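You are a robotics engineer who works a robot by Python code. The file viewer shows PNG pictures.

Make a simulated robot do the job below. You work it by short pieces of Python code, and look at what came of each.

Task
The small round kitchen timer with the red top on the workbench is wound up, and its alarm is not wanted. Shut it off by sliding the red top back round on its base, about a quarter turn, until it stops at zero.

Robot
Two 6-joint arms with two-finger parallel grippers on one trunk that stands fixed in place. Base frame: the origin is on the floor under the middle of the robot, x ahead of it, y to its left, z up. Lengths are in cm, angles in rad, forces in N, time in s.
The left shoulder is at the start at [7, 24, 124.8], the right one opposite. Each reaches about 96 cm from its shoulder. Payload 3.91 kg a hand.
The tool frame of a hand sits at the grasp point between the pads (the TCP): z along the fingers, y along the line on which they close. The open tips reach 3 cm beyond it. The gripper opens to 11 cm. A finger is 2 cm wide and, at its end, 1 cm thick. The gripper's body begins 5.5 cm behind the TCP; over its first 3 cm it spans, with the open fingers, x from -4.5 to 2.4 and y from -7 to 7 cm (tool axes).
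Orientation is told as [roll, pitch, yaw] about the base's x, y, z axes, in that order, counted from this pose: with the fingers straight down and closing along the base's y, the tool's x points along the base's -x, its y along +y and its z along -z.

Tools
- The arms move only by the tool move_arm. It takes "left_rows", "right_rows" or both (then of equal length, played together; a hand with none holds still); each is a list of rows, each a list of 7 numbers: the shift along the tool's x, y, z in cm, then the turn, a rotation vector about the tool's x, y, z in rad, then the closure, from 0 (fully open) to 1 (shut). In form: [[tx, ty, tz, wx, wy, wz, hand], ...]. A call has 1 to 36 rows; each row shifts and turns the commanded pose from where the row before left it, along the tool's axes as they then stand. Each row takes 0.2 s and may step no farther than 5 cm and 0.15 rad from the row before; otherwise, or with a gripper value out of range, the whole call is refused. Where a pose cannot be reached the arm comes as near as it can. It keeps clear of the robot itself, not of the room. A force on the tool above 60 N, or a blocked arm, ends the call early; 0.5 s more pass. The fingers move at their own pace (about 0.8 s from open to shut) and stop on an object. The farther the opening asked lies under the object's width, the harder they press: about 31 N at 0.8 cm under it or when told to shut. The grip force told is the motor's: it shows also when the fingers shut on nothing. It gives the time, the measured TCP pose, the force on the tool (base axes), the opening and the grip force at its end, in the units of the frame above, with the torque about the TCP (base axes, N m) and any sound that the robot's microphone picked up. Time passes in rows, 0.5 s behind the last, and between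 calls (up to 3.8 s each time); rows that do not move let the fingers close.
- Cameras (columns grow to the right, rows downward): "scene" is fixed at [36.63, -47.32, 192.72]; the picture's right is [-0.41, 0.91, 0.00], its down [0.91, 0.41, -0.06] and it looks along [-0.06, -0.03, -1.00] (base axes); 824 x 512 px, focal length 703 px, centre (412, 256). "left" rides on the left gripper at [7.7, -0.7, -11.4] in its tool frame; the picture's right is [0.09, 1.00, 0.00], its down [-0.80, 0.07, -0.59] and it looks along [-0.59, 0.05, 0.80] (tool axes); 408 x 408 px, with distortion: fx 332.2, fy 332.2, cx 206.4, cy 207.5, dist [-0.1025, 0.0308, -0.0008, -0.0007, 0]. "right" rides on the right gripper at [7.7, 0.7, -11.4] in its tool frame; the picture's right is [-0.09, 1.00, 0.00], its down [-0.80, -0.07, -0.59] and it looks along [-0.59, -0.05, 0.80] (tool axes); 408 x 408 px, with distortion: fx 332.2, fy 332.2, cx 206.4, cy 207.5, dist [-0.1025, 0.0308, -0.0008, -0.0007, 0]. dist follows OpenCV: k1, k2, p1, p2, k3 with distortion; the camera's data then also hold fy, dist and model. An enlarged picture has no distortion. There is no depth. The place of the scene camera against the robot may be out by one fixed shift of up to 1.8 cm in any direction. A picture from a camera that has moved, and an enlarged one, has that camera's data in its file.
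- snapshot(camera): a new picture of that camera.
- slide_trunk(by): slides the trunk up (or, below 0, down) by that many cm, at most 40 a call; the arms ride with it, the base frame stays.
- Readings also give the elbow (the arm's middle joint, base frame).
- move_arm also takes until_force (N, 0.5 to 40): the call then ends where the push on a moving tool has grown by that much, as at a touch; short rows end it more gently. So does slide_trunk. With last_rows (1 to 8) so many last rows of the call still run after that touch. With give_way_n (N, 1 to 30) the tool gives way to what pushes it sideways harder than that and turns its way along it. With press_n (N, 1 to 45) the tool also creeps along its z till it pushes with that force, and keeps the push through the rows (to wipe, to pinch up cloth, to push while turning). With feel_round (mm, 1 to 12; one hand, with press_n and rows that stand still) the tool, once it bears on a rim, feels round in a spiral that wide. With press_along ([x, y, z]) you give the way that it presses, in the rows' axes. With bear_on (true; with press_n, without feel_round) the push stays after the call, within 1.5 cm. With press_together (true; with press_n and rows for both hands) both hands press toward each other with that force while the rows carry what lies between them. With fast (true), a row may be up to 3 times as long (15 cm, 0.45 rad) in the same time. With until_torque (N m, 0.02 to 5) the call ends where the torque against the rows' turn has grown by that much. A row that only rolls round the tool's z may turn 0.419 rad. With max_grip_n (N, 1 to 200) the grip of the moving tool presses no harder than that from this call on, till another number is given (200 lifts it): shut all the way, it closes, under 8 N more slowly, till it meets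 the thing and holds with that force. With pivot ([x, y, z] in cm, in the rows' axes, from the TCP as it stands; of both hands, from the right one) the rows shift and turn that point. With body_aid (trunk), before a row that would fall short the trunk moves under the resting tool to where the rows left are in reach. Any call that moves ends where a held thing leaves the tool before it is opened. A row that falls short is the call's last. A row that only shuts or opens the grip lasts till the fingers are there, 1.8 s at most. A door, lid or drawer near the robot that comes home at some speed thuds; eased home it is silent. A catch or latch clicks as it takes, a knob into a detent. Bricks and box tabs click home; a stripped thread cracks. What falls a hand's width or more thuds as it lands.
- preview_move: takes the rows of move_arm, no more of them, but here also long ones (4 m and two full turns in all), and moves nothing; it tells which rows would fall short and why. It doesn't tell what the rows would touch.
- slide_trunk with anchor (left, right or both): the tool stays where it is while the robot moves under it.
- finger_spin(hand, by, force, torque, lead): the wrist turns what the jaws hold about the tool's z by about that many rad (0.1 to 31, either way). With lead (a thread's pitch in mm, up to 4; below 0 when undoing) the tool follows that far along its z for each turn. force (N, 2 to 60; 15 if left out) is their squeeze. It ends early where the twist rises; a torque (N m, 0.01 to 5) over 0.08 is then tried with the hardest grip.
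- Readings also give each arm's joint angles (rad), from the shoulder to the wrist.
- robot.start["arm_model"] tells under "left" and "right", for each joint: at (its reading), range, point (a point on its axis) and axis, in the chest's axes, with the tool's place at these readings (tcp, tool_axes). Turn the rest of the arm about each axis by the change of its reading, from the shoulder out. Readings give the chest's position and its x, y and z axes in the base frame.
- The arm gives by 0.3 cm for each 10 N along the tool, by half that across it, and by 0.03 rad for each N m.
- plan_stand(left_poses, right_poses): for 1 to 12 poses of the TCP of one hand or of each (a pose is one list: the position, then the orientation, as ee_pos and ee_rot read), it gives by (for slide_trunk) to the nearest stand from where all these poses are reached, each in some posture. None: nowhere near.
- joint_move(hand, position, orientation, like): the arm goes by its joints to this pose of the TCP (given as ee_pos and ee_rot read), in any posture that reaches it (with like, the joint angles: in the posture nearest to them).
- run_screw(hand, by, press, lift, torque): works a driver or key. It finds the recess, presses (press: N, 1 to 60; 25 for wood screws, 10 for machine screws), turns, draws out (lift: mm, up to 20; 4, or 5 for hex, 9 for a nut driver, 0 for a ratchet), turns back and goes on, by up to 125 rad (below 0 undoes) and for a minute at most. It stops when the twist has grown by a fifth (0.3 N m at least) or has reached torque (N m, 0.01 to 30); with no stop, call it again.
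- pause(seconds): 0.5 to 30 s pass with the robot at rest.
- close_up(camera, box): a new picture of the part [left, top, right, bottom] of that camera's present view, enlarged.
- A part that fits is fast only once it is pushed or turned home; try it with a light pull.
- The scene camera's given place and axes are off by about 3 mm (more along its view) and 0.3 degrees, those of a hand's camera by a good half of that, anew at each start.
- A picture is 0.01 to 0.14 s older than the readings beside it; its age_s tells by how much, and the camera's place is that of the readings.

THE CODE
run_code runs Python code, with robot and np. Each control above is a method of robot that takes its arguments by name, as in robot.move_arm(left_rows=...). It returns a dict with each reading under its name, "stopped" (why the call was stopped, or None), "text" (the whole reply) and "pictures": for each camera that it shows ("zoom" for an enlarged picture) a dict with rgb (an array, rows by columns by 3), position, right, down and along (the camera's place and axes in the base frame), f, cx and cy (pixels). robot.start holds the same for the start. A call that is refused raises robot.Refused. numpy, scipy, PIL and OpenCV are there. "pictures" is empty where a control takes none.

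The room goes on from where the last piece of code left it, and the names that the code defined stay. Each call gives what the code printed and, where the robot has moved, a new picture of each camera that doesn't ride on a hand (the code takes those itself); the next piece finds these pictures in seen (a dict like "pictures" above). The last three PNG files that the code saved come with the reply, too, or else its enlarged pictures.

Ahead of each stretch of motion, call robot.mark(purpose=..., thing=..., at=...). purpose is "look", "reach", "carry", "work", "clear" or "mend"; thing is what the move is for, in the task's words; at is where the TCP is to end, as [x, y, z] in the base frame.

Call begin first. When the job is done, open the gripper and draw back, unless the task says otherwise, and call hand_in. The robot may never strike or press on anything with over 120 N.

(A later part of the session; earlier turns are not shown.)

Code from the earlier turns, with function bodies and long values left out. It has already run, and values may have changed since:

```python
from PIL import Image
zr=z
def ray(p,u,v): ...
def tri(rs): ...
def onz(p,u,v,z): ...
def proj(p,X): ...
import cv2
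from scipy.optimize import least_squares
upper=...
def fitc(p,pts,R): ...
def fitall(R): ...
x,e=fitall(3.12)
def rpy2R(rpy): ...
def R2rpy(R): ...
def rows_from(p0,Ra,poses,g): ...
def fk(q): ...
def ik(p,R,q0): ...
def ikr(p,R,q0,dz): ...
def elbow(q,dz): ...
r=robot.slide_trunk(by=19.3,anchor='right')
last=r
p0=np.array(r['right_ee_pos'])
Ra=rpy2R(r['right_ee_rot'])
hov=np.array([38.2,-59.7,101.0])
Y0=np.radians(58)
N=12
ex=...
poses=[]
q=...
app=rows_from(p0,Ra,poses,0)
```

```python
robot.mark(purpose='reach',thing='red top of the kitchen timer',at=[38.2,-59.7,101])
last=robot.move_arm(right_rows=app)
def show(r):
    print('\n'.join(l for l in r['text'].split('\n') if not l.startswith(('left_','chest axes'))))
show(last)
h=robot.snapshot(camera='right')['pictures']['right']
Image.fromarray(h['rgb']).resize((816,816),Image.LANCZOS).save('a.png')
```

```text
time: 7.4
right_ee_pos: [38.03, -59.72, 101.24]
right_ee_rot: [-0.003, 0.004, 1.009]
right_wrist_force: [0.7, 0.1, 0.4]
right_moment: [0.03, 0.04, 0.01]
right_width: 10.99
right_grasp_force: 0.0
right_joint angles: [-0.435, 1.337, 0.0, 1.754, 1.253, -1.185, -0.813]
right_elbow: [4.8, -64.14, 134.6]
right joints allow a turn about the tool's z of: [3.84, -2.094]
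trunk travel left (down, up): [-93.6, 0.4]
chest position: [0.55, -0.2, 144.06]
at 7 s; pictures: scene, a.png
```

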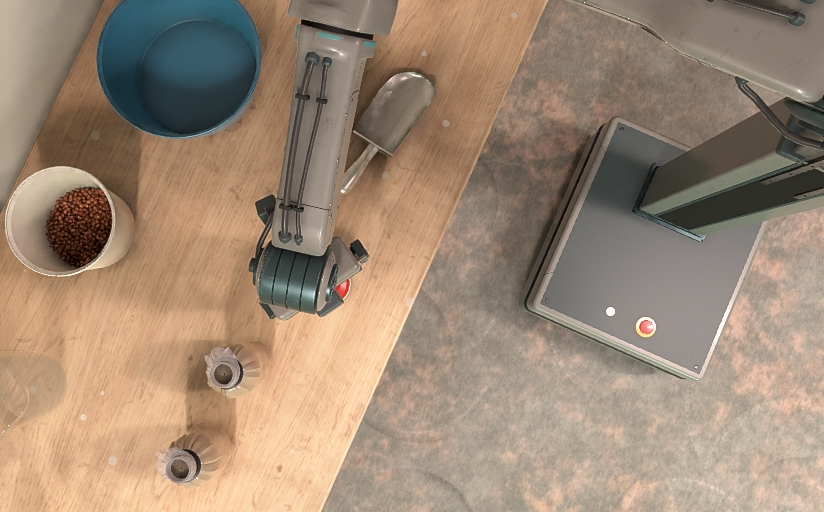

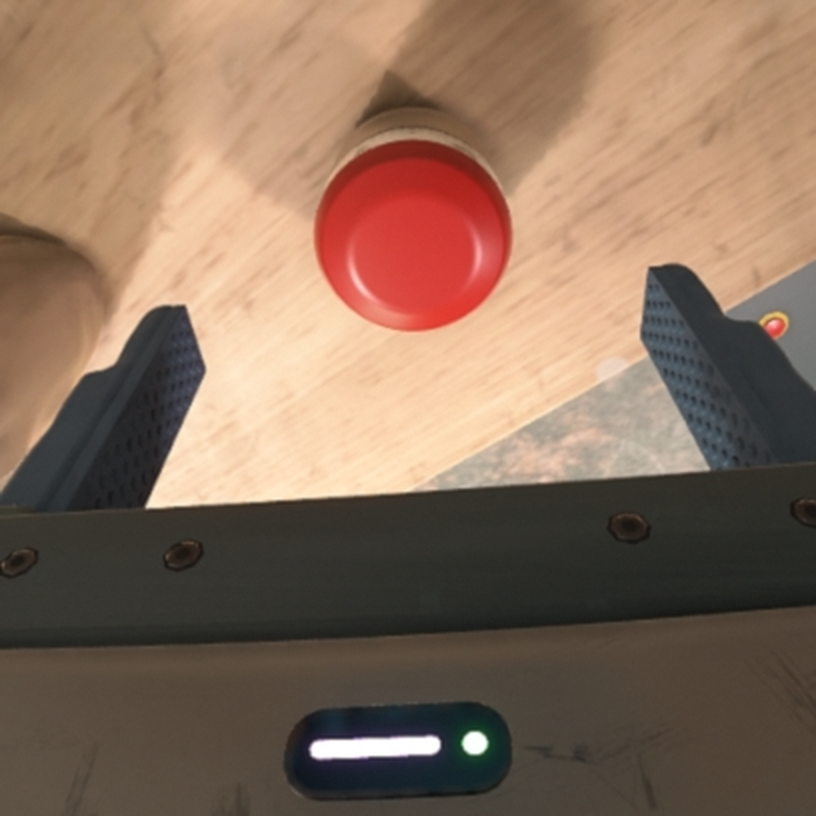

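```python
zh=robot.close_up(camera='right',box=[145,46,269,170])['pictures']['zoom']
Image.fromarray(zh['rgb']).resize((1020,1020),Image.LANCZOS).save('a.png')
zh2=robot.close_up(camera='right',box=[152,46,220,114])['pictures']['zoom']
Image.fromarray(zh2['rgb']).resize((1020,1020),Image.LANCZOS).save('b.png')
def overlay(p,circles,name,sc=2.5):
    im=cv2.resize(p['rgb'],None,fx=sc,fy=sc,interpolation=cv2.INTER_CUBIC).copy()
    for (cx,cy,z,r,col) in circles:
        a=np.radians(np.arange(0,360,3));P=np.c_[cx+r*np.cos(a),cy+r*np.sin(a),0*a+z]
        for u,v in proj(p,P): cv2.circle(im,(int(round(u*sc)),int(round(v*sc))),1,col,-1)
    Image.fromarray(im).save(name)
overlay(zh,[(x[0],x[1],x[2],3.12,(0,255,0)),(x[0],x[1],x[3],x[5],(0,0,255)),(x[0],x[1],x[4],x[6],(255,255,0))],'c.png')
```

```text
at 7 s; pictures: a.png, b.png, c.png
```

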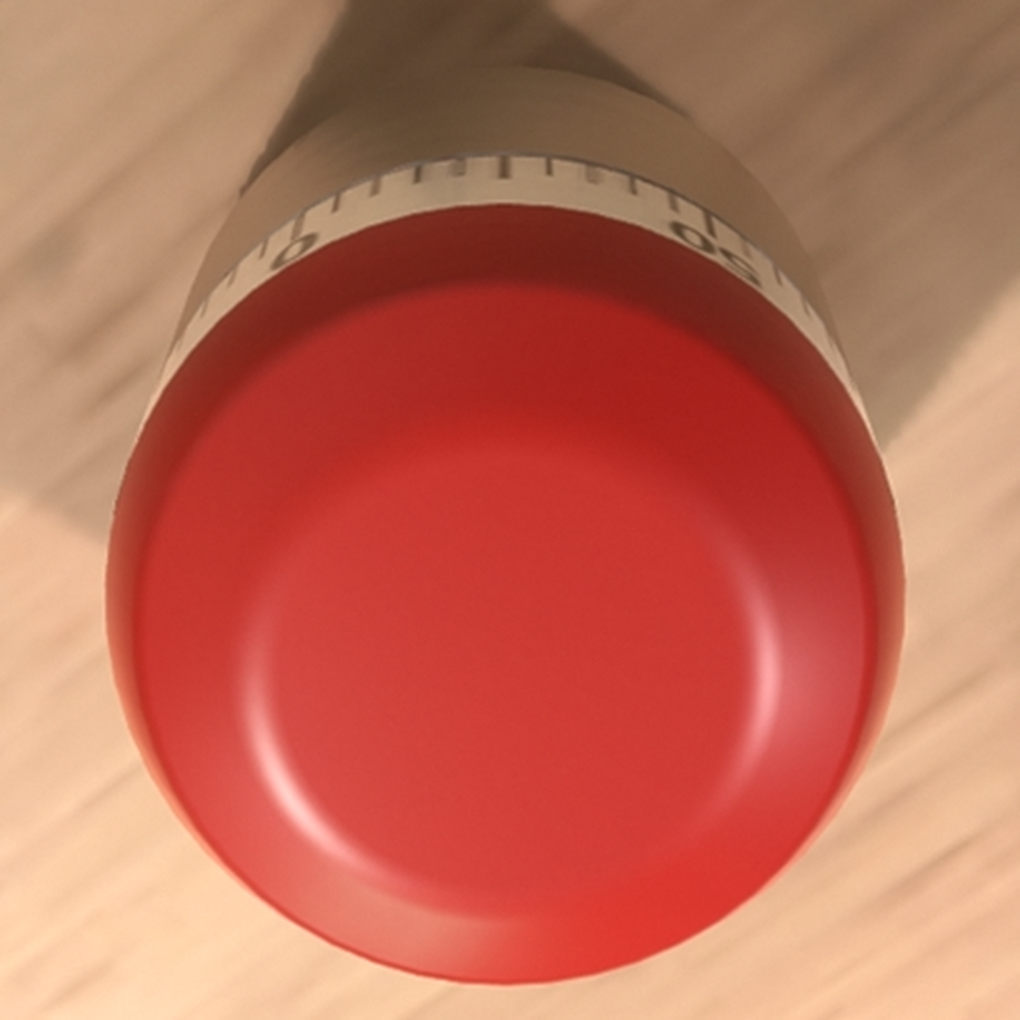

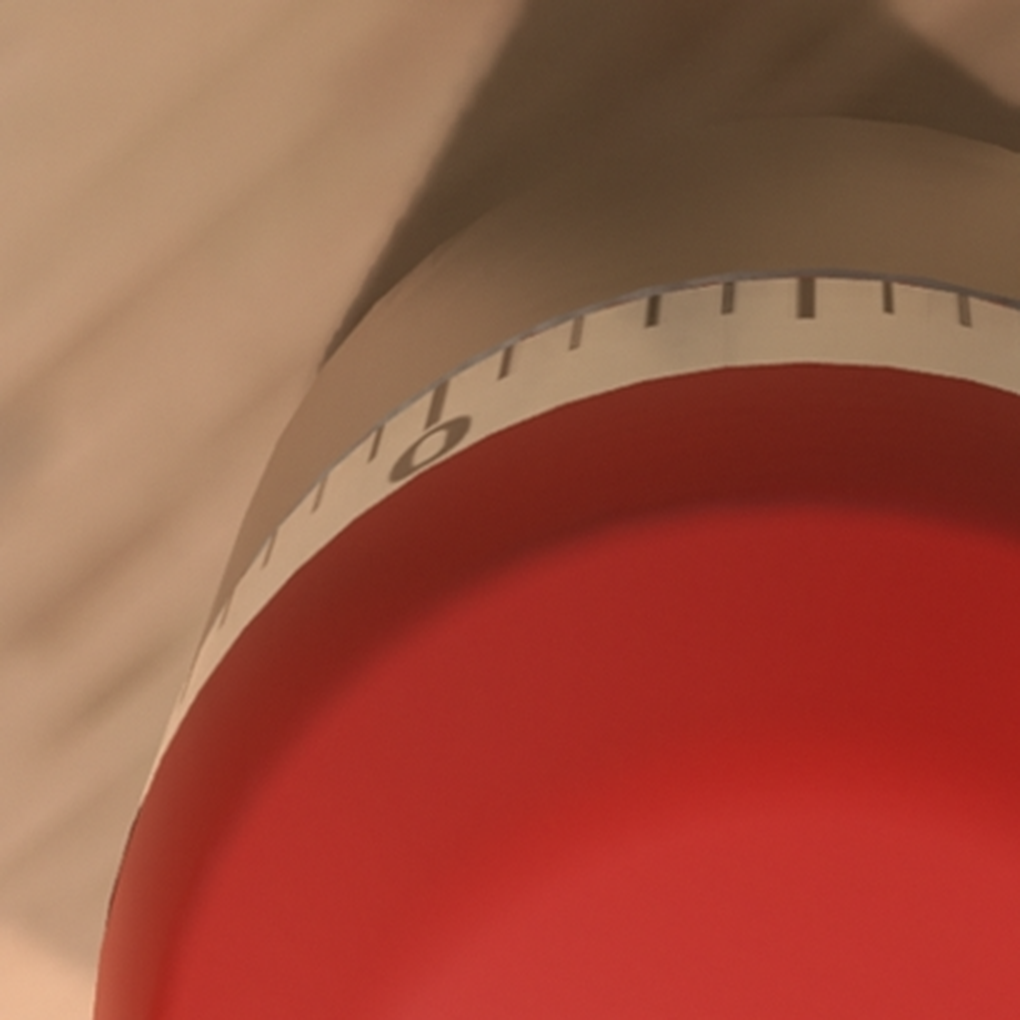

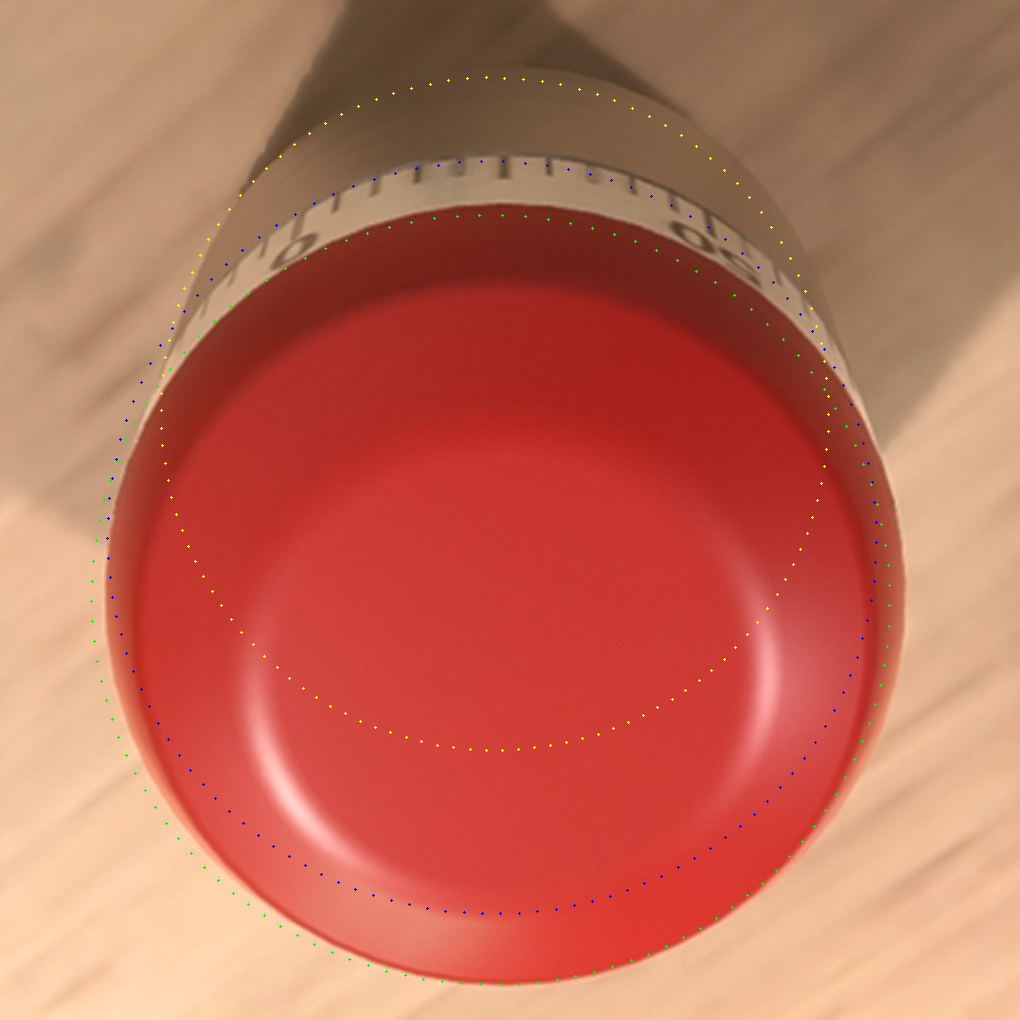

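```python
up2=np.array([(160,395),(200,338),(250,291),(300,258),(350,233),(400,217),(450,207),(500,203),(550,206),(600,215),(650,231),(700,254),(750,284),(800,329),(850,393)])/2.5
def f(v):
    o=[]
    for p,pts in [(zr,upper),(zh,up2)]:
        P=np.array([onz(p,u,w,v[2]) for u,w in pts]);o+=list(np.hypot(P[:,0]-v[0],P[:,1]-v[1])-v[3])
    return o
rr=least_squares(f,[38.1,-59.7,92.9,3.12]);print(rr.x,np.abs(rr.fun).max());print(fitc(zh,up2,3.13))
C=np.array([38.03,-59.72])
p0=np.array(last['right_ee_pos']);Ra=rpy2R(last['right_ee_rot'])
g=np.array([*C,94.95]);n=6;poses=[];gs=[]
for i in range(1,n+1):
    t=i/n;u=t*t*(3-2*t);poses.append((p0+(g-p0)*u,rpy2R([0,0,Y0])));gs.append(0.28*t)
assert np.linalg.norm(rr.x[:2]-C)<0.25
robot.mark(purpose='reach',thing='red top of the kitchen timer',at=list(g))
last=robot.move_arm(right_rows=rows_from(p0,Ra,poses,gs));show(last)
h=robot.snapshot(camera='right')['pictures']['right']
zg=robot.close_up(camera='right',box=[86,40,326,280])['pictures']['zoom']
overlay(zg,[(C[0],C[1],x[2],3.12,(0,255,0)),(C[0],C[1],x[3],x[5],(0,0,255)),(C[0],C[1],x[4],x[6],(255,255,0))],'a.png')
```

```text
[ 38.11044506 -59.72631948  92.9966133    3.15322815] 0.10197268099626822
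(array([ 38.03, -59.7 ,  92.91]), np.float64(0.008))
time: 9.0
right_ee_pos: [37.86, -59.61, 95.13]
right_ee_rot: [0.003, -0.004, 1.016]
right_wrist_force: [0.4, 0.4, 0.6]
right_moment: [0.01, 0.01, 0.0]
right_width: 7.87
right_grasp_force: 0.0
right_joint angles: [-0.3, 1.072, 0.0, 1.637, 1.059, -1.302, -0.956]
right_elbow: [3.1, -60.1, 124.77]
right joints allow a turn about the tool's z of: [3.84, -1.92]
trunk travel left (down, up): [-93.6, 0.4]
chest position: [0.54, -0.2, 144.06]
at 9 s; pictures: scene, a.png
```

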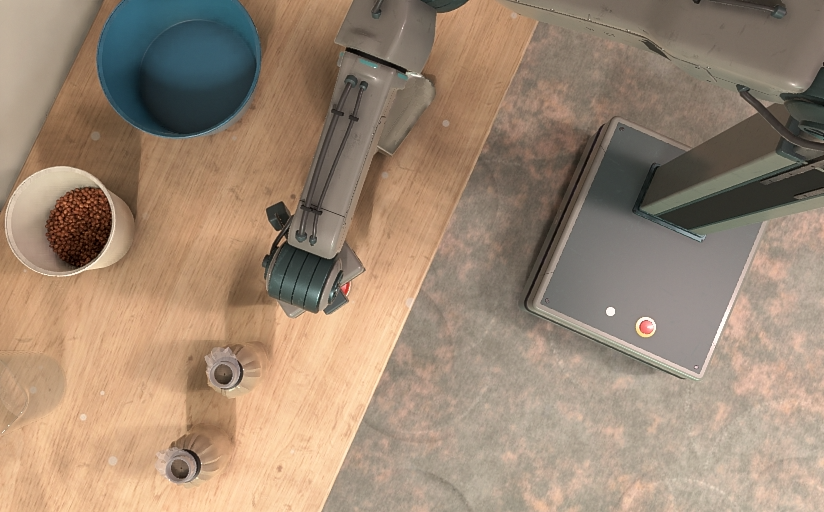

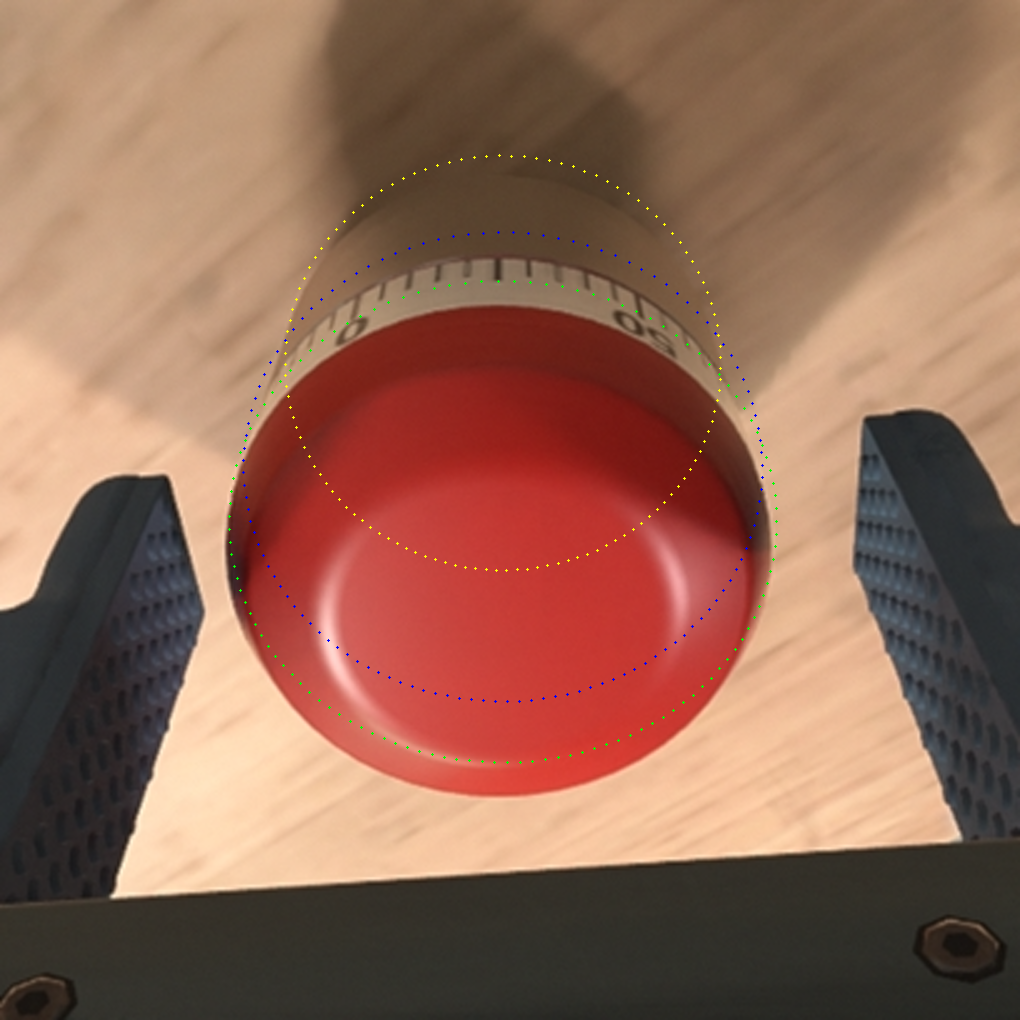

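```python
def band_pts(p,c,zz,R,azs):
    # red/white border found along short image searches
    im=p['rgb'].astype(np.float32);red=im[...,1]/(im[...,0]+1)
    out=[]
    for a in np.radians(azs):
        zs_=np.linspace(zz+0.7,zz-0.5,80)
        uv=proj(p,np.c_[np.full(80,c[0]+R*np.cos(a)),np.full(80,c[1]+R*np.sin(a)),zs_]).astype(np.float32)
        v=cv2.remap(red,uv[None,:,0]-.5,uv[None,:,1]-.5,cv2.INTER_LINEAR)[0]
        k=np.argmax(v>0.6)
        if k>0: out.append(uv[k])
    return np.array(out)
up3=np.array([(262,433),(300,385),(350,345),(400,321),(450,309),(500,305),(550,309),(600,322),(650,346),(700,386),(735,431)])/2.5
c3,e=fitc(zg,up3,3.13);print(c3,e)
pts=band_pts(zg,c3,c3[2],3.13,np.arange(180,290,4));c3,e=fitc(zg,pts,3.13);print(c3,e,len(pts))
p0=np.array(last['right_ee_pos']);Ra=rpy2R(last['right_ee_rot'])
print('band top in tool',Ra.T@(c3-p0))
for zt in [91.7,92.0,92.3]:
    T=[Ra.T@(onz(zg,u/2.5,v/2.5,zt)-p0) for u,v in [(167,476),(203,612),(863,417),(853,563)]]
    print(zt,np.round(T,2).tolist())
overlay(zg,[(c3[0],c3[1],c3[2],3.13,(0,255,0)),(c3[0],c3[1],c3[2]-1.4,3.17,(0,0,255)),(c3[0],c3[1],c3[2]-4.8,3.1,(255,255,0))],'a.png')
print(robot.preview_move(right_rows=[[0,0,0,0,0,-0.14,0.28]]*16)['text'])
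```

```text
[ 38.31 -59.41  92.49] 0.008
[ 38.26 -59.5   92.78] 0.006 28
band top in tool [-0.29480652 -0.28911069  2.35034128]
91.7 [[0.71, -4.21, 3.41], [-1.24, -4.21, 3.42], [0.73, 4.1, 3.44], [-1.26, 4.1, 3.45]]
92.0 [[0.85, -4.11, 3.11], [-1.05, -4.11, 3.12], [0.87, 4.02, 3.14], [-1.07, 4.03, 3.15]]
92.3 [[0.99, -4.02, 2.81], [-0.87, -4.01, 2.82], [1.01, 3.95, 2.84], [-0.89, 3.96, 2.85]]
right hand would fall short: row 16 (row 16: joint 6 at its end (1 is at the shoulder); short by 0.1 cm and 0.14 rad; another posture of the arm reaches the last pose; with body_aid the robot looks for a place from which the rows are in reach)
at 9 s; pictures: scene, a.png
```

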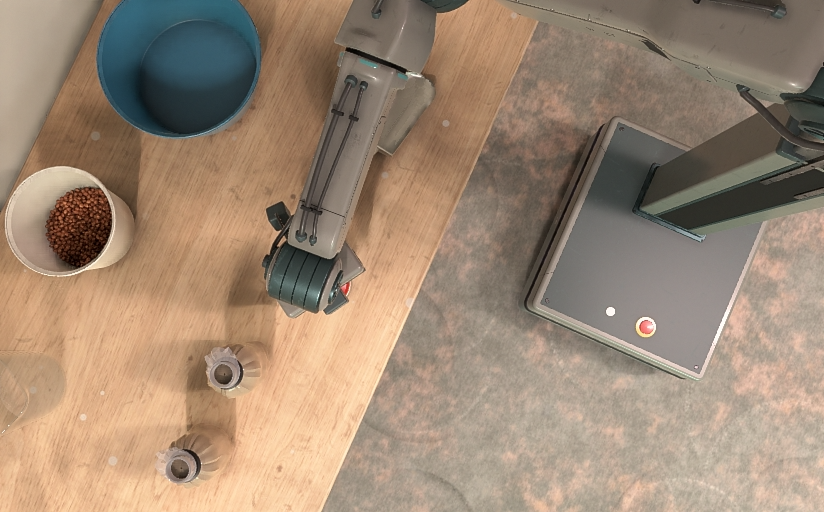

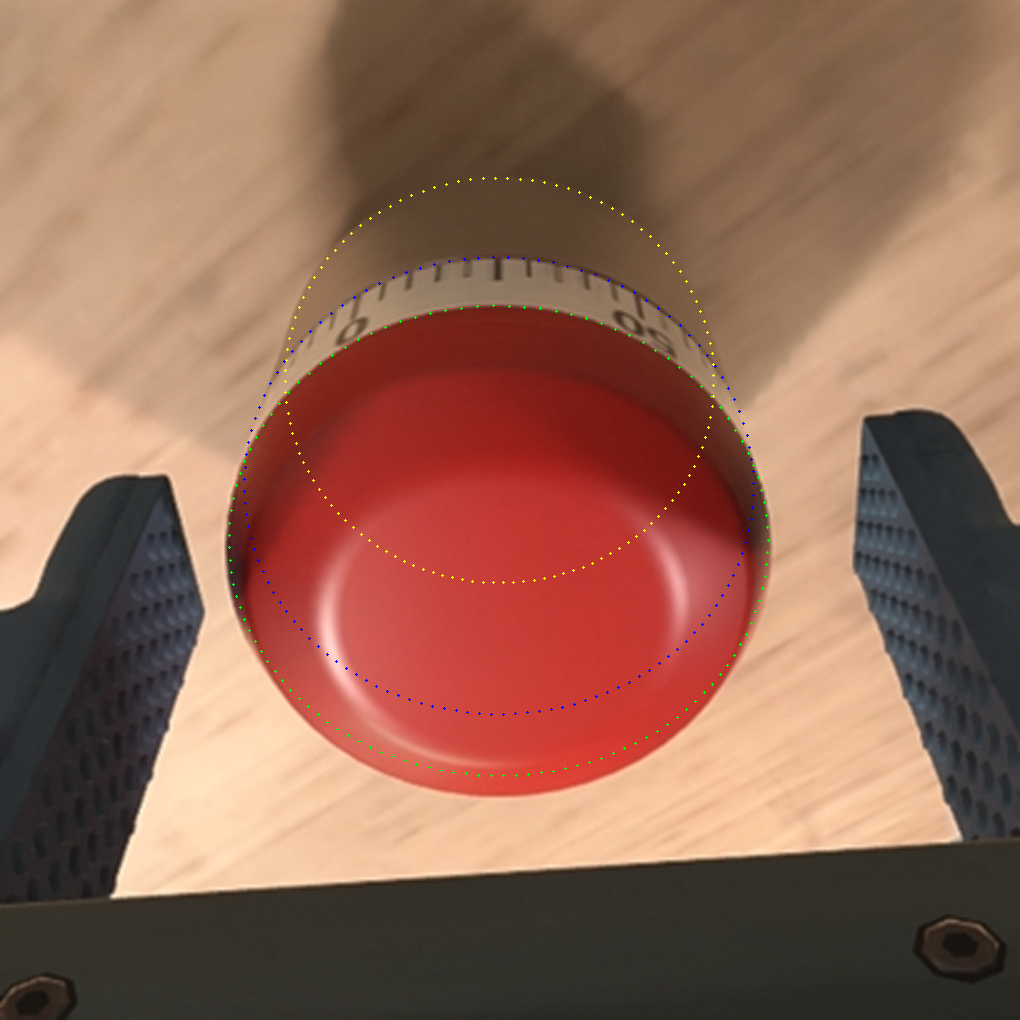

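```python
d=np.array([-0.25,-0.25,0.25])
robot.mark(purpose='reach',thing='red top of the kitchen timer',at=list(p0+Ra@d))
last=robot.move_arm(right_rows=[[*d,0,0,0,0.33],[0,0,0,0,0,0,0.4],[0,0,0,0,0,0,1.0]]);show(last)
def look(name='a.png',box=[86,40,326,280]):
    z=robot.close_up(camera='right',box=box)['pictures']['zoom']
    Image.fromarray(z['rgb']).resize((1020,1020),Image.LANCZOS).save(name);return z
zg=look()
p0=np.array(last['right_ee_pos']);Ra=rpy2R(last['right_ee_rot'])
pts=band_pts(zg,c3,c3[2],3.13,np.arange(184,286,4));c4,e=fitc(zg,pts,3.13);print(c4,e,len(pts),Ra.T@(c4-p0))
```

```text
time: 10.3
right_ee_pos: [38.32, -59.57, 94.83]
right_ee_rot: [0.005, -0.002, 1.018]
right_wrist_force: [0.5, -0.1, -0.2]
right_mean force: [-0.33, -0.06, 0.1]
right_moment: [0.03, 0.0, 0.0]
right_width: 6.06
right_grasp_force: 30.8
right_joint angles: [-0.278, 1.049, 0.0, 1.627, 1.038, -1.321, -0.967]
right_elbow: [3.17, -59.43, 123.56]
right joints allow a turn about the tool's z of: [3.84, -1.92]
trunk travel left (down, up): [-93.6, 0.4]
chest position: [0.55, -0.21, 144.06]
[ 38.15 -59.46  92.79] 0.005 24 [-2.74798226e-04  1.92235222e-01  2.04099131e+00]
at 10 s; pictures: scene, a.png
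```

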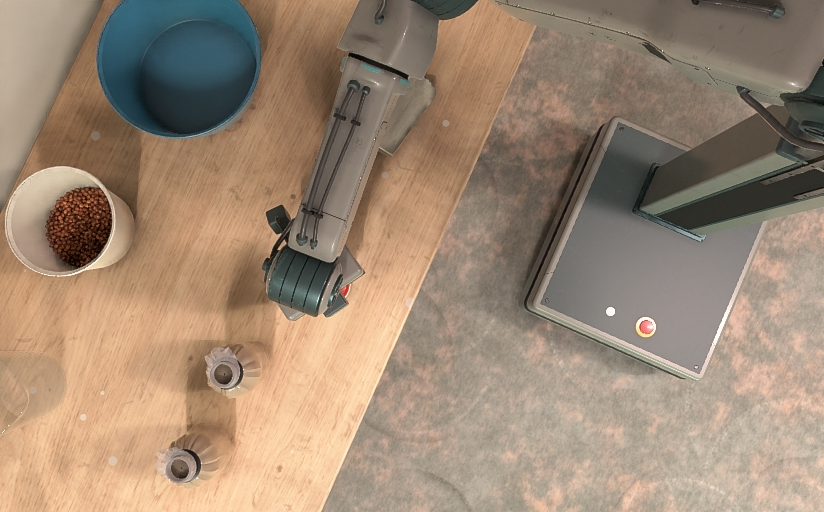

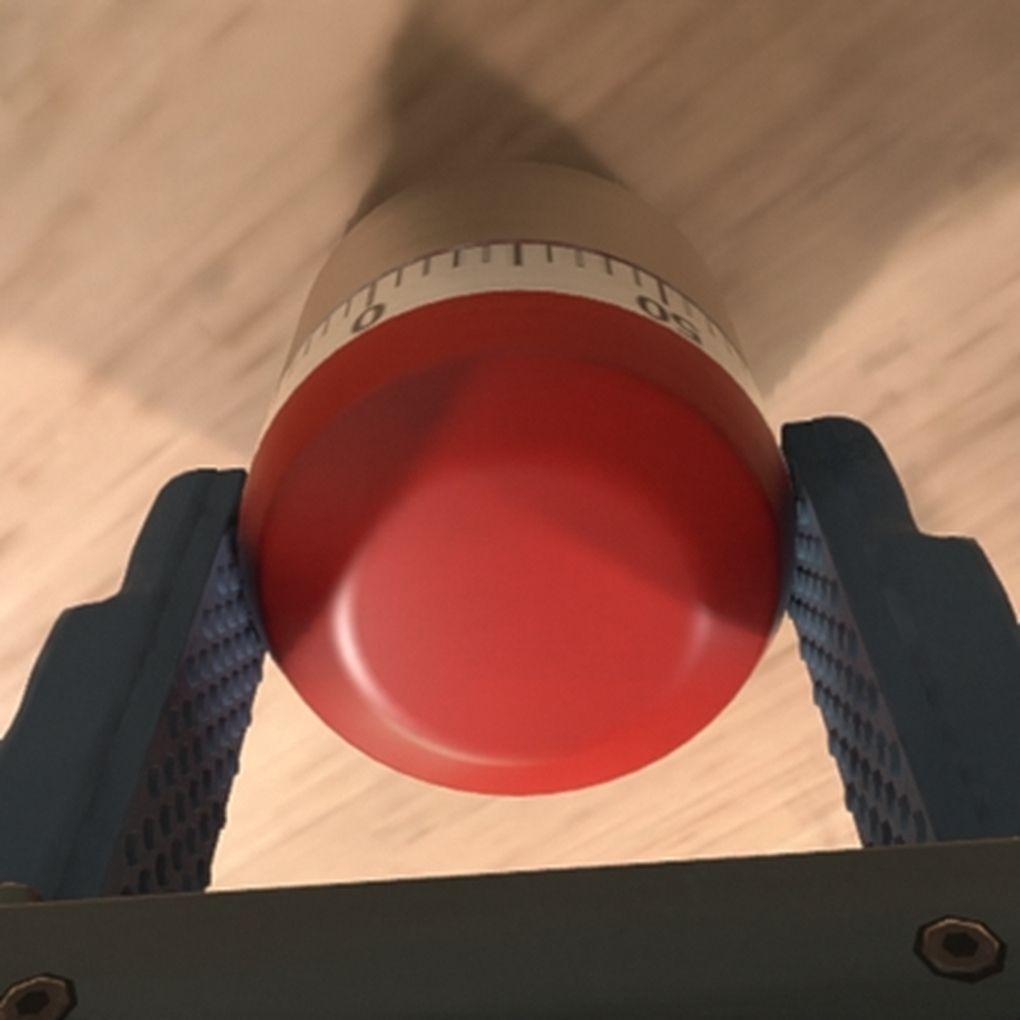

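```python
robot.mark(purpose='work',thing='red top of the kitchen timer',at=list(p0))
rows=[[0,0,0,0,0,0,1.0]]*4+[[0,0,0,0,0,-w,1.0] for w in [0.04,0.08]+[0.1]*10+[0.06,0.04]]
last=robot.move_arm(right_rows=rows,press_n=20,bear_on=True,until_torque=0.3);show(last)
zg=look()
zb=look('b.png',[140,75,230,165])
```

```text
time: 14.4
right_ee_pos: [38.18, -59.6, 94.75]
right_ee_rot: [0.004, -0.001, 2.232]
right_wrist_force: [-4.0, -1.4, 19.6]
right_still pressing with: 20
right_moment: [-0.03, 0.3, -0.06]
right_width: 6.06
right_grasp_force: 31.9
right_joint angles: [-0.269, 1.04, 0.0, 1.62, 1.026, -1.328, -2.189]
right_elbow: [3.75, -59.48, 123.44]
right joints allow a turn about the tool's z of: [5.061, -0.698]
trunk travel left (down, up): [-93.6, 0.4]
chest position: [0.14, 0.13, 144.05]
at 14 s; pictures: scene, a.png, b.png
```

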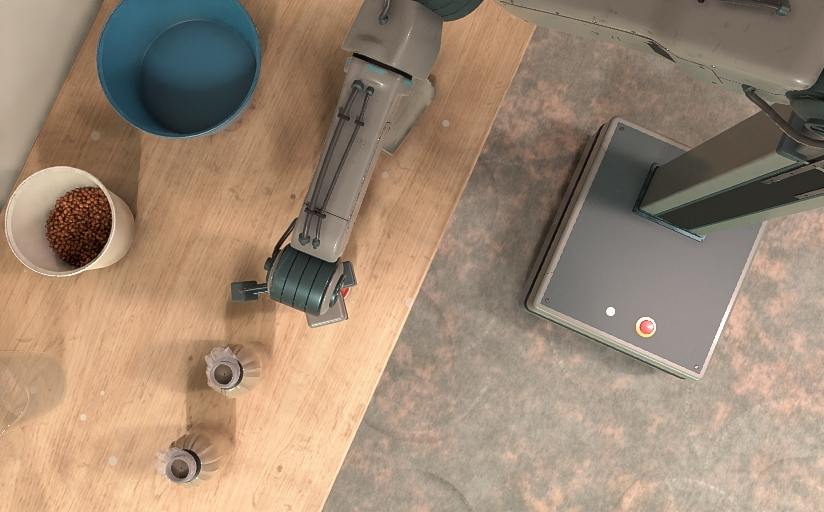

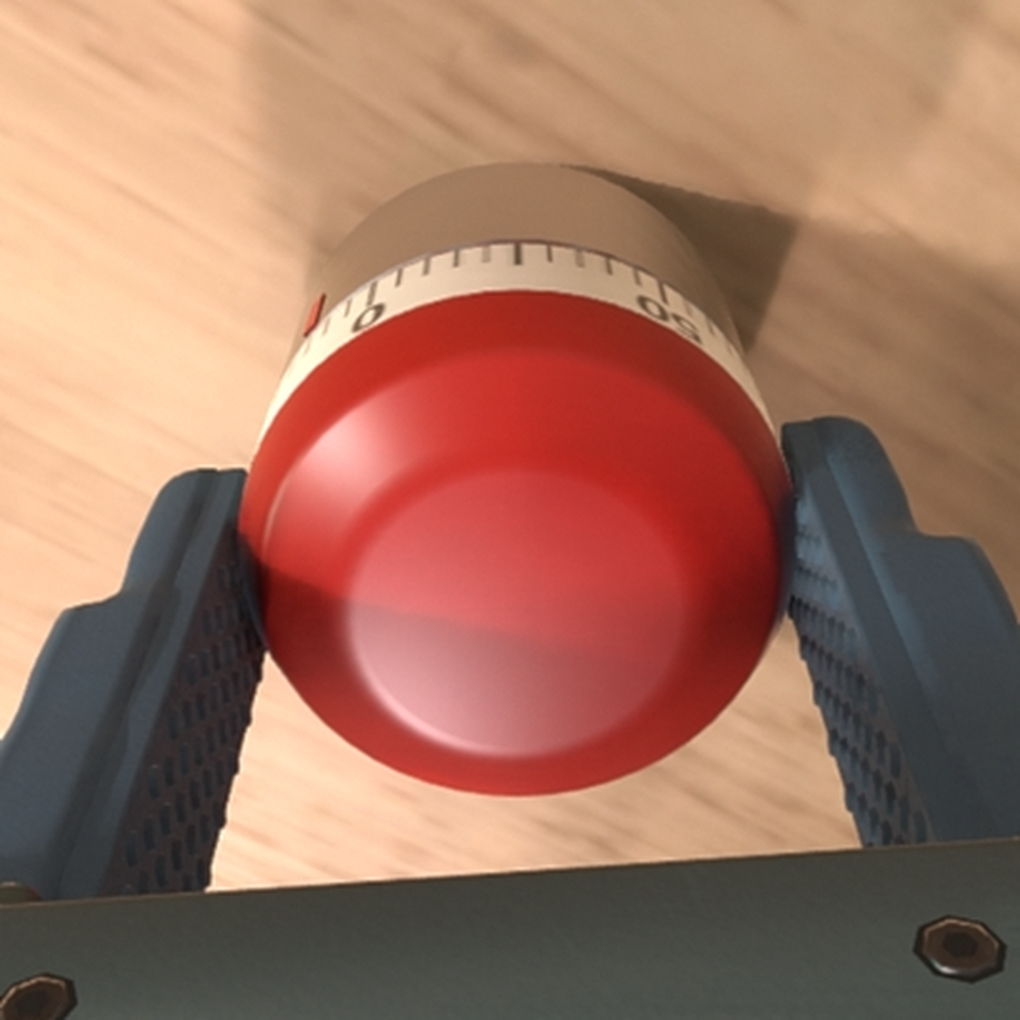

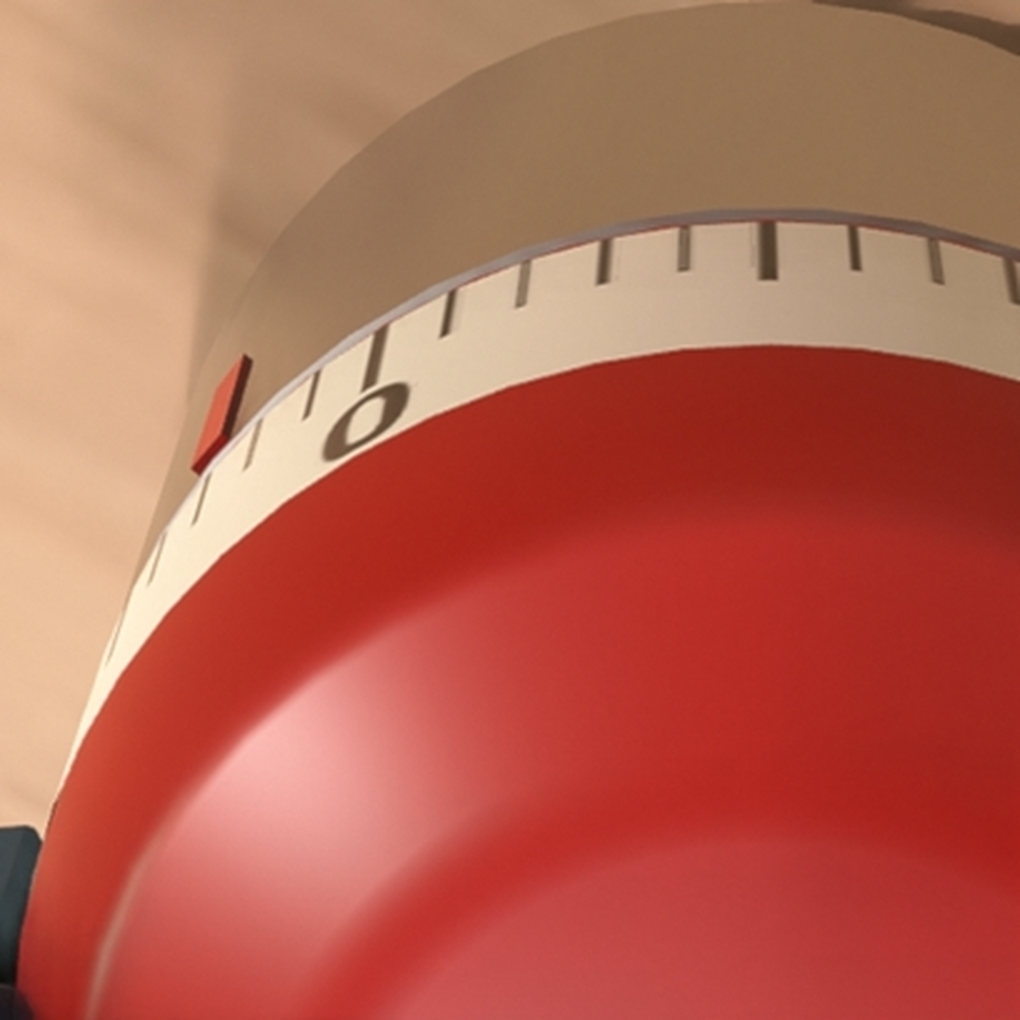

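```python
robot.mark(purpose='work',thing='red top of the kitchen timer',at=list(last['right_ee_pos']))
rows=[[0,0,0,0,0,-w,1.0] for w in [0.04,0.06,0.06,0.05,0.04,0.03,0.02,0.02,0.015,0.015]]
last=robot.move_arm(right_rows=rows,press_n=20,bear_on=True,until_torque=0.14);show(last)
zb=look('b.png',[140,75,230,165])
```

```text
time: 16.9
right_ee_pos: [38.44, -59.81, 94.76]
right_ee_rot: [0.003, 0.001, 2.568]
right_wrist_force: [-2.1, 0.5, 3.5]
right_moment: [-0.03, -0.03, 0.01]
right_width: 6.06
right_grasp_force: 31.0
right_joint angles: [-0.274, 1.047, 0.0, 1.623, 1.031, -1.325, -2.519]
right_elbow: [3.44, -59.38, 123.67]
right joints allow a turn about the tool's z of: [5.411, -0.349]
trunk travel left (down, up): [-93.6, 0.4]
chest position: [0.52, -0.09, 144.02]
stopped in row 10 (right hand): the torque grew by the amount asked; the commanded pose is now the measured one
at 17 s; pictures: scene, b.png
```

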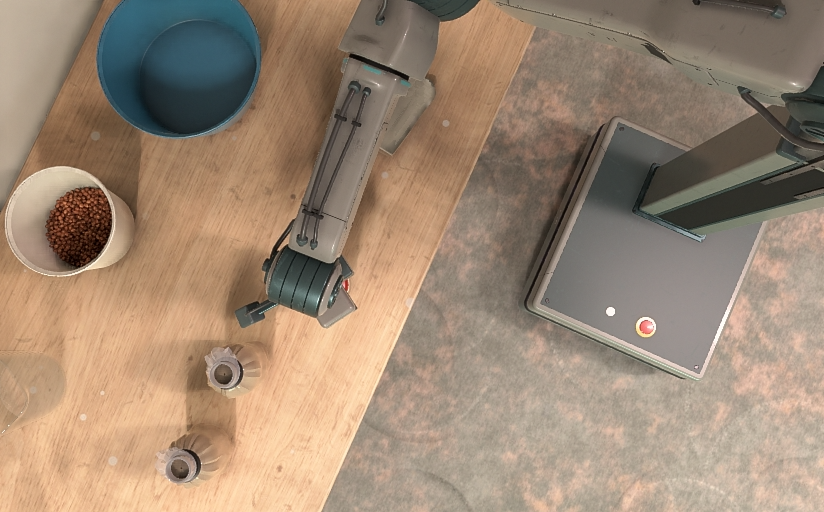

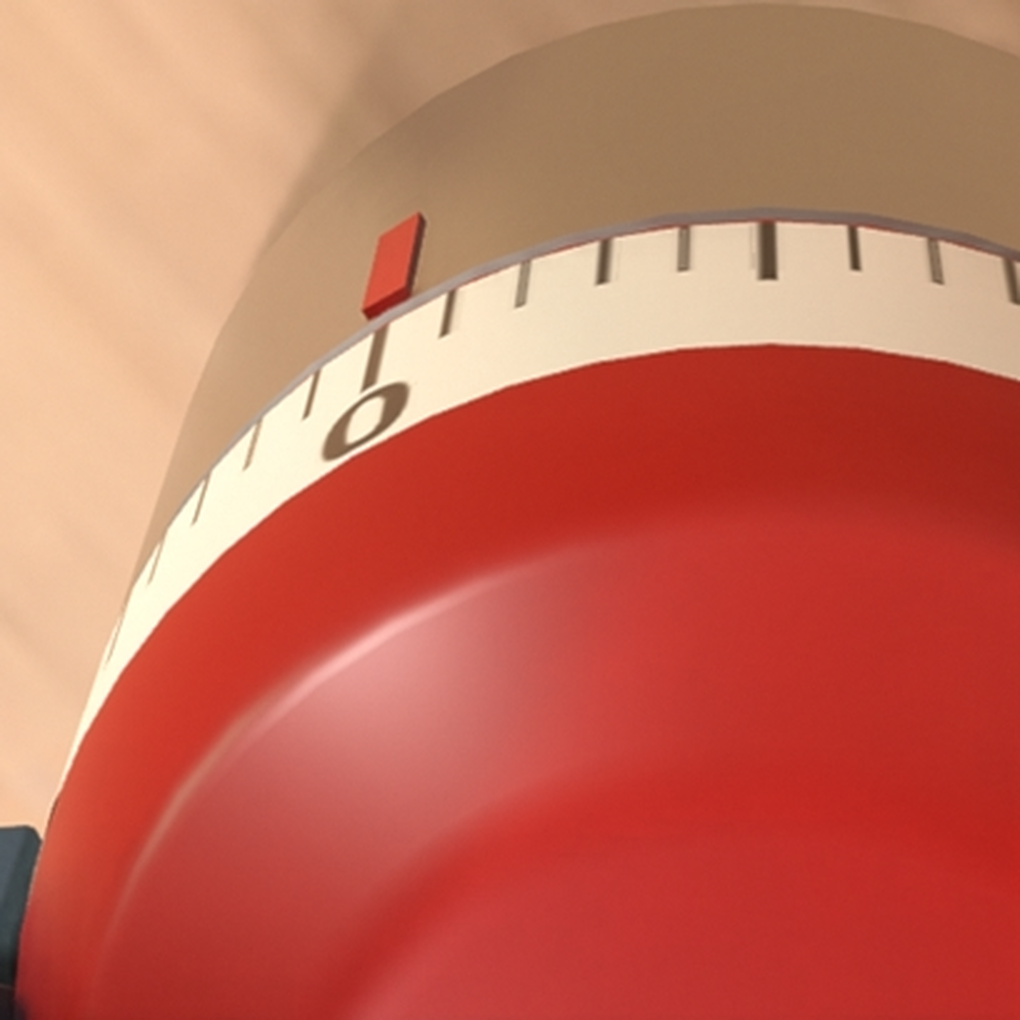

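```python
p0=np.array(last['right_ee_pos']);Ra=rpy2R(last['right_ee_rot'])
offs=[(0,0,0),(0,0,0.8),(0,0,2.5),(0.1,0.2,4.5),(0.4,1.2,6.4),(0.8,3.0,8.2),(1.1,5.2,9.9),(1.3,7.4,11.4),(1.4,9.0,12.4),(1.4,9.8,12.9)]
rows=rows_from(p0,Ra,[(p0+np.array(o),Ra) for o in offs],[0.2,0.1]+[0]*8)
pv=robot.preview_move(right_rows=rows)['text'];print(pv)
if 'would fall short' not in pv:
    robot.mark(purpose='clear',thing='kitchen timer',at=list(p0+np.array(offs[-1])))
    last=robot.move_arm(right_rows=rows);show(last)
    h=robot.snapshot(camera='right')['pictures']['right']
    Image.fromarray(h['rgb']).resize((816,816),Image.LANCZOS).save('a.png')
    z4=robot.close_up(camera='scene',box=[278,240,378,325])['pictures']['zoom']
    Image.fromarray(z4['rgb']).save('b.png')
```

```text
every row is in reach
time: 20.3
right_ee_pos: [39.81, -50.02, 107.48]
right_ee_rot: [0.002, -0.003, 2.565]
right_wrist_force: [0.3, 0.1, 0.2]
right_moment: [-0.02, -0.02, 0.0]
right_width: 10.95
right_grasp_force: 0.2
right_joint angles: [-0.218, 1.201, 0.0, 2.004, 1.147, -1.525, -2.164]
right_elbow: [5.91, -62.06, 129.1]
right joints allow a turn about the tool's z of: [5.061, -0.698]
trunk travel left (down, up): [-93.6, 0.4]
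chest position: [0.56, -0.14, 144.05]
at 20 s; pictures: scene, a.png, b.png
```

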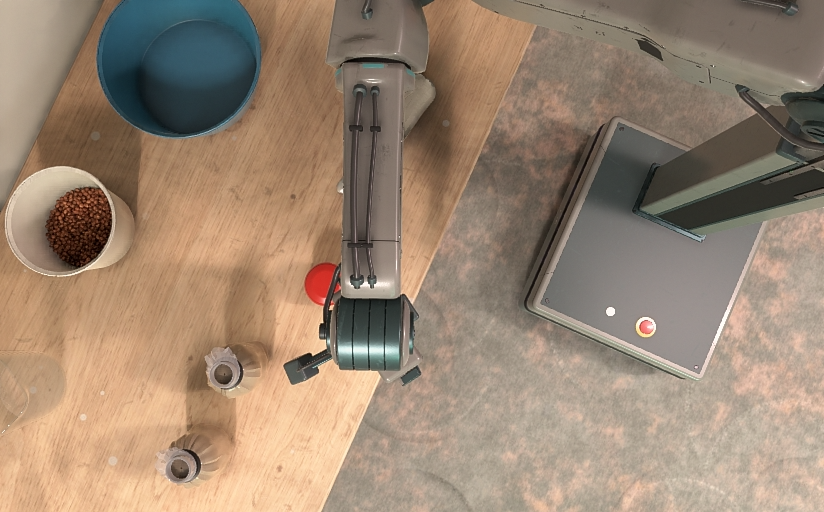

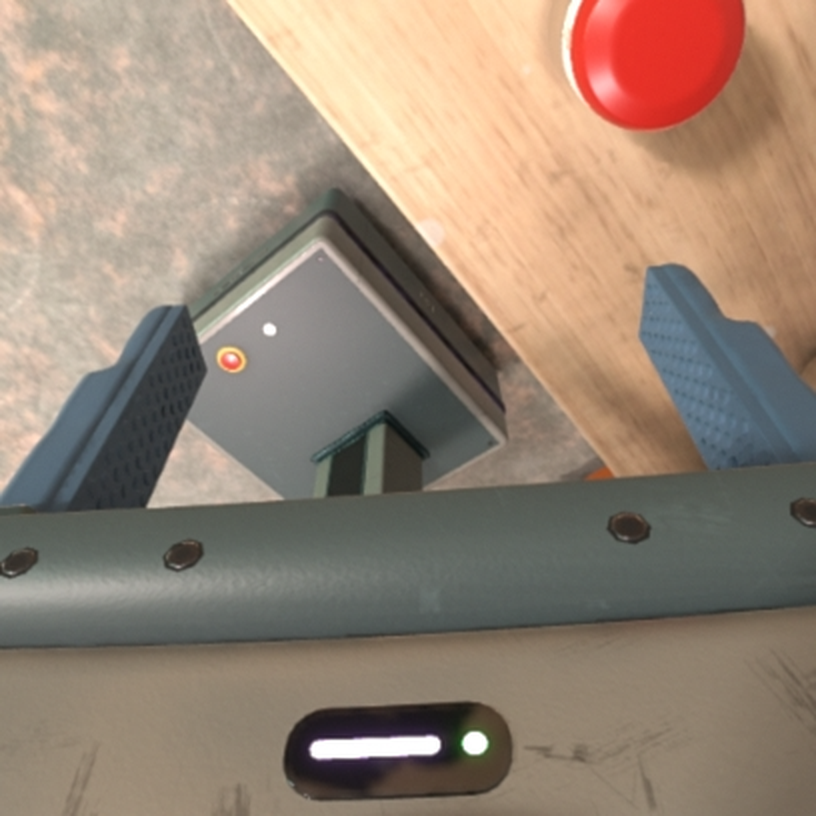

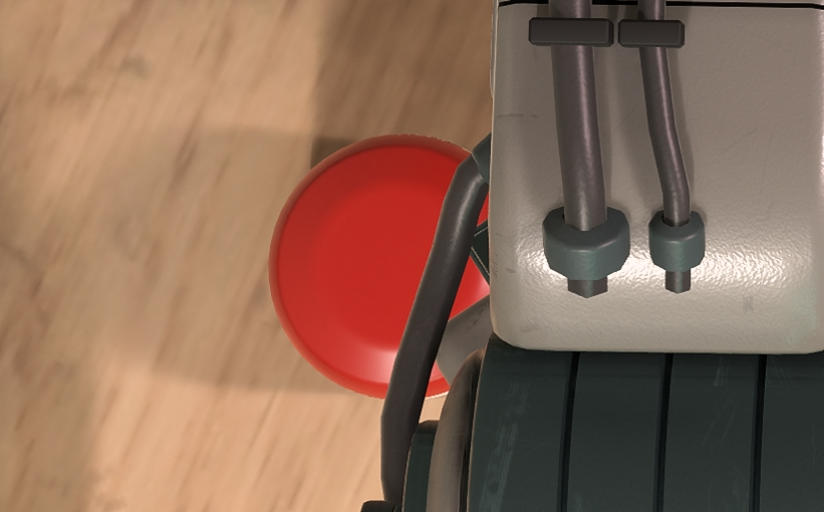

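```python
ze=robot.close_up(camera='right',box=[270,0,340,70])['pictures']['zoom']
im=cv2.resize(ze['rgb'],None,fx=2.5,fy=2.5,interpolation=cv2.INTER_CUBIC).copy()
for mnt in [5,10,15,20]:
    a=np.radians(-9+6*mnt);u,v=proj(ze,[38.4+3.15*np.cos(a),-59.75+3.15*np.sin(a),91.5])*2.5
    cv2.putText(im,str(mnt),(int(u)-70,int(v)),0,0.7,(0,0,255),2);cv2.circle(im,(int(u),int(v)),3,(0,0,255),-1)
Image.fromarray(im).save('a.png')
```

```text
at 20 s; pictures: a.png
```

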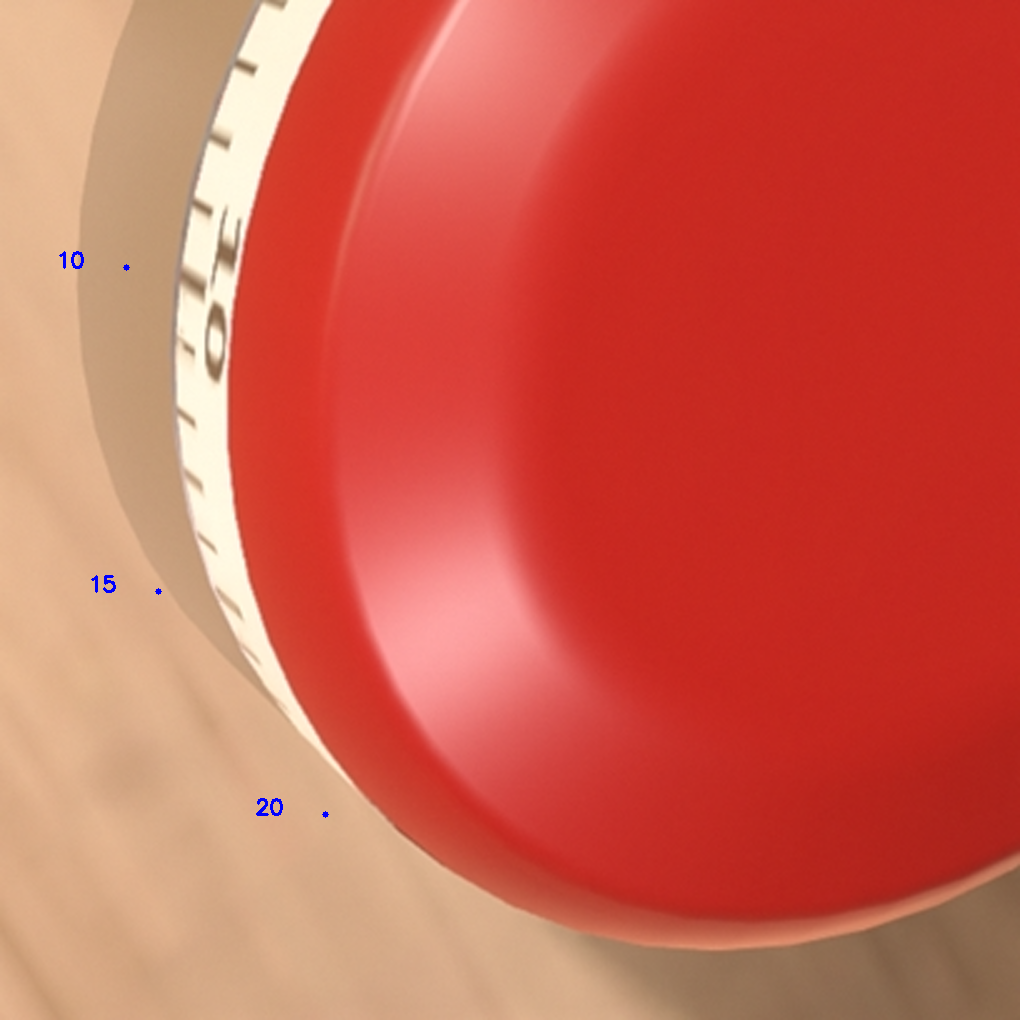

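Request:
hand_in()

```text
Handed in.
```

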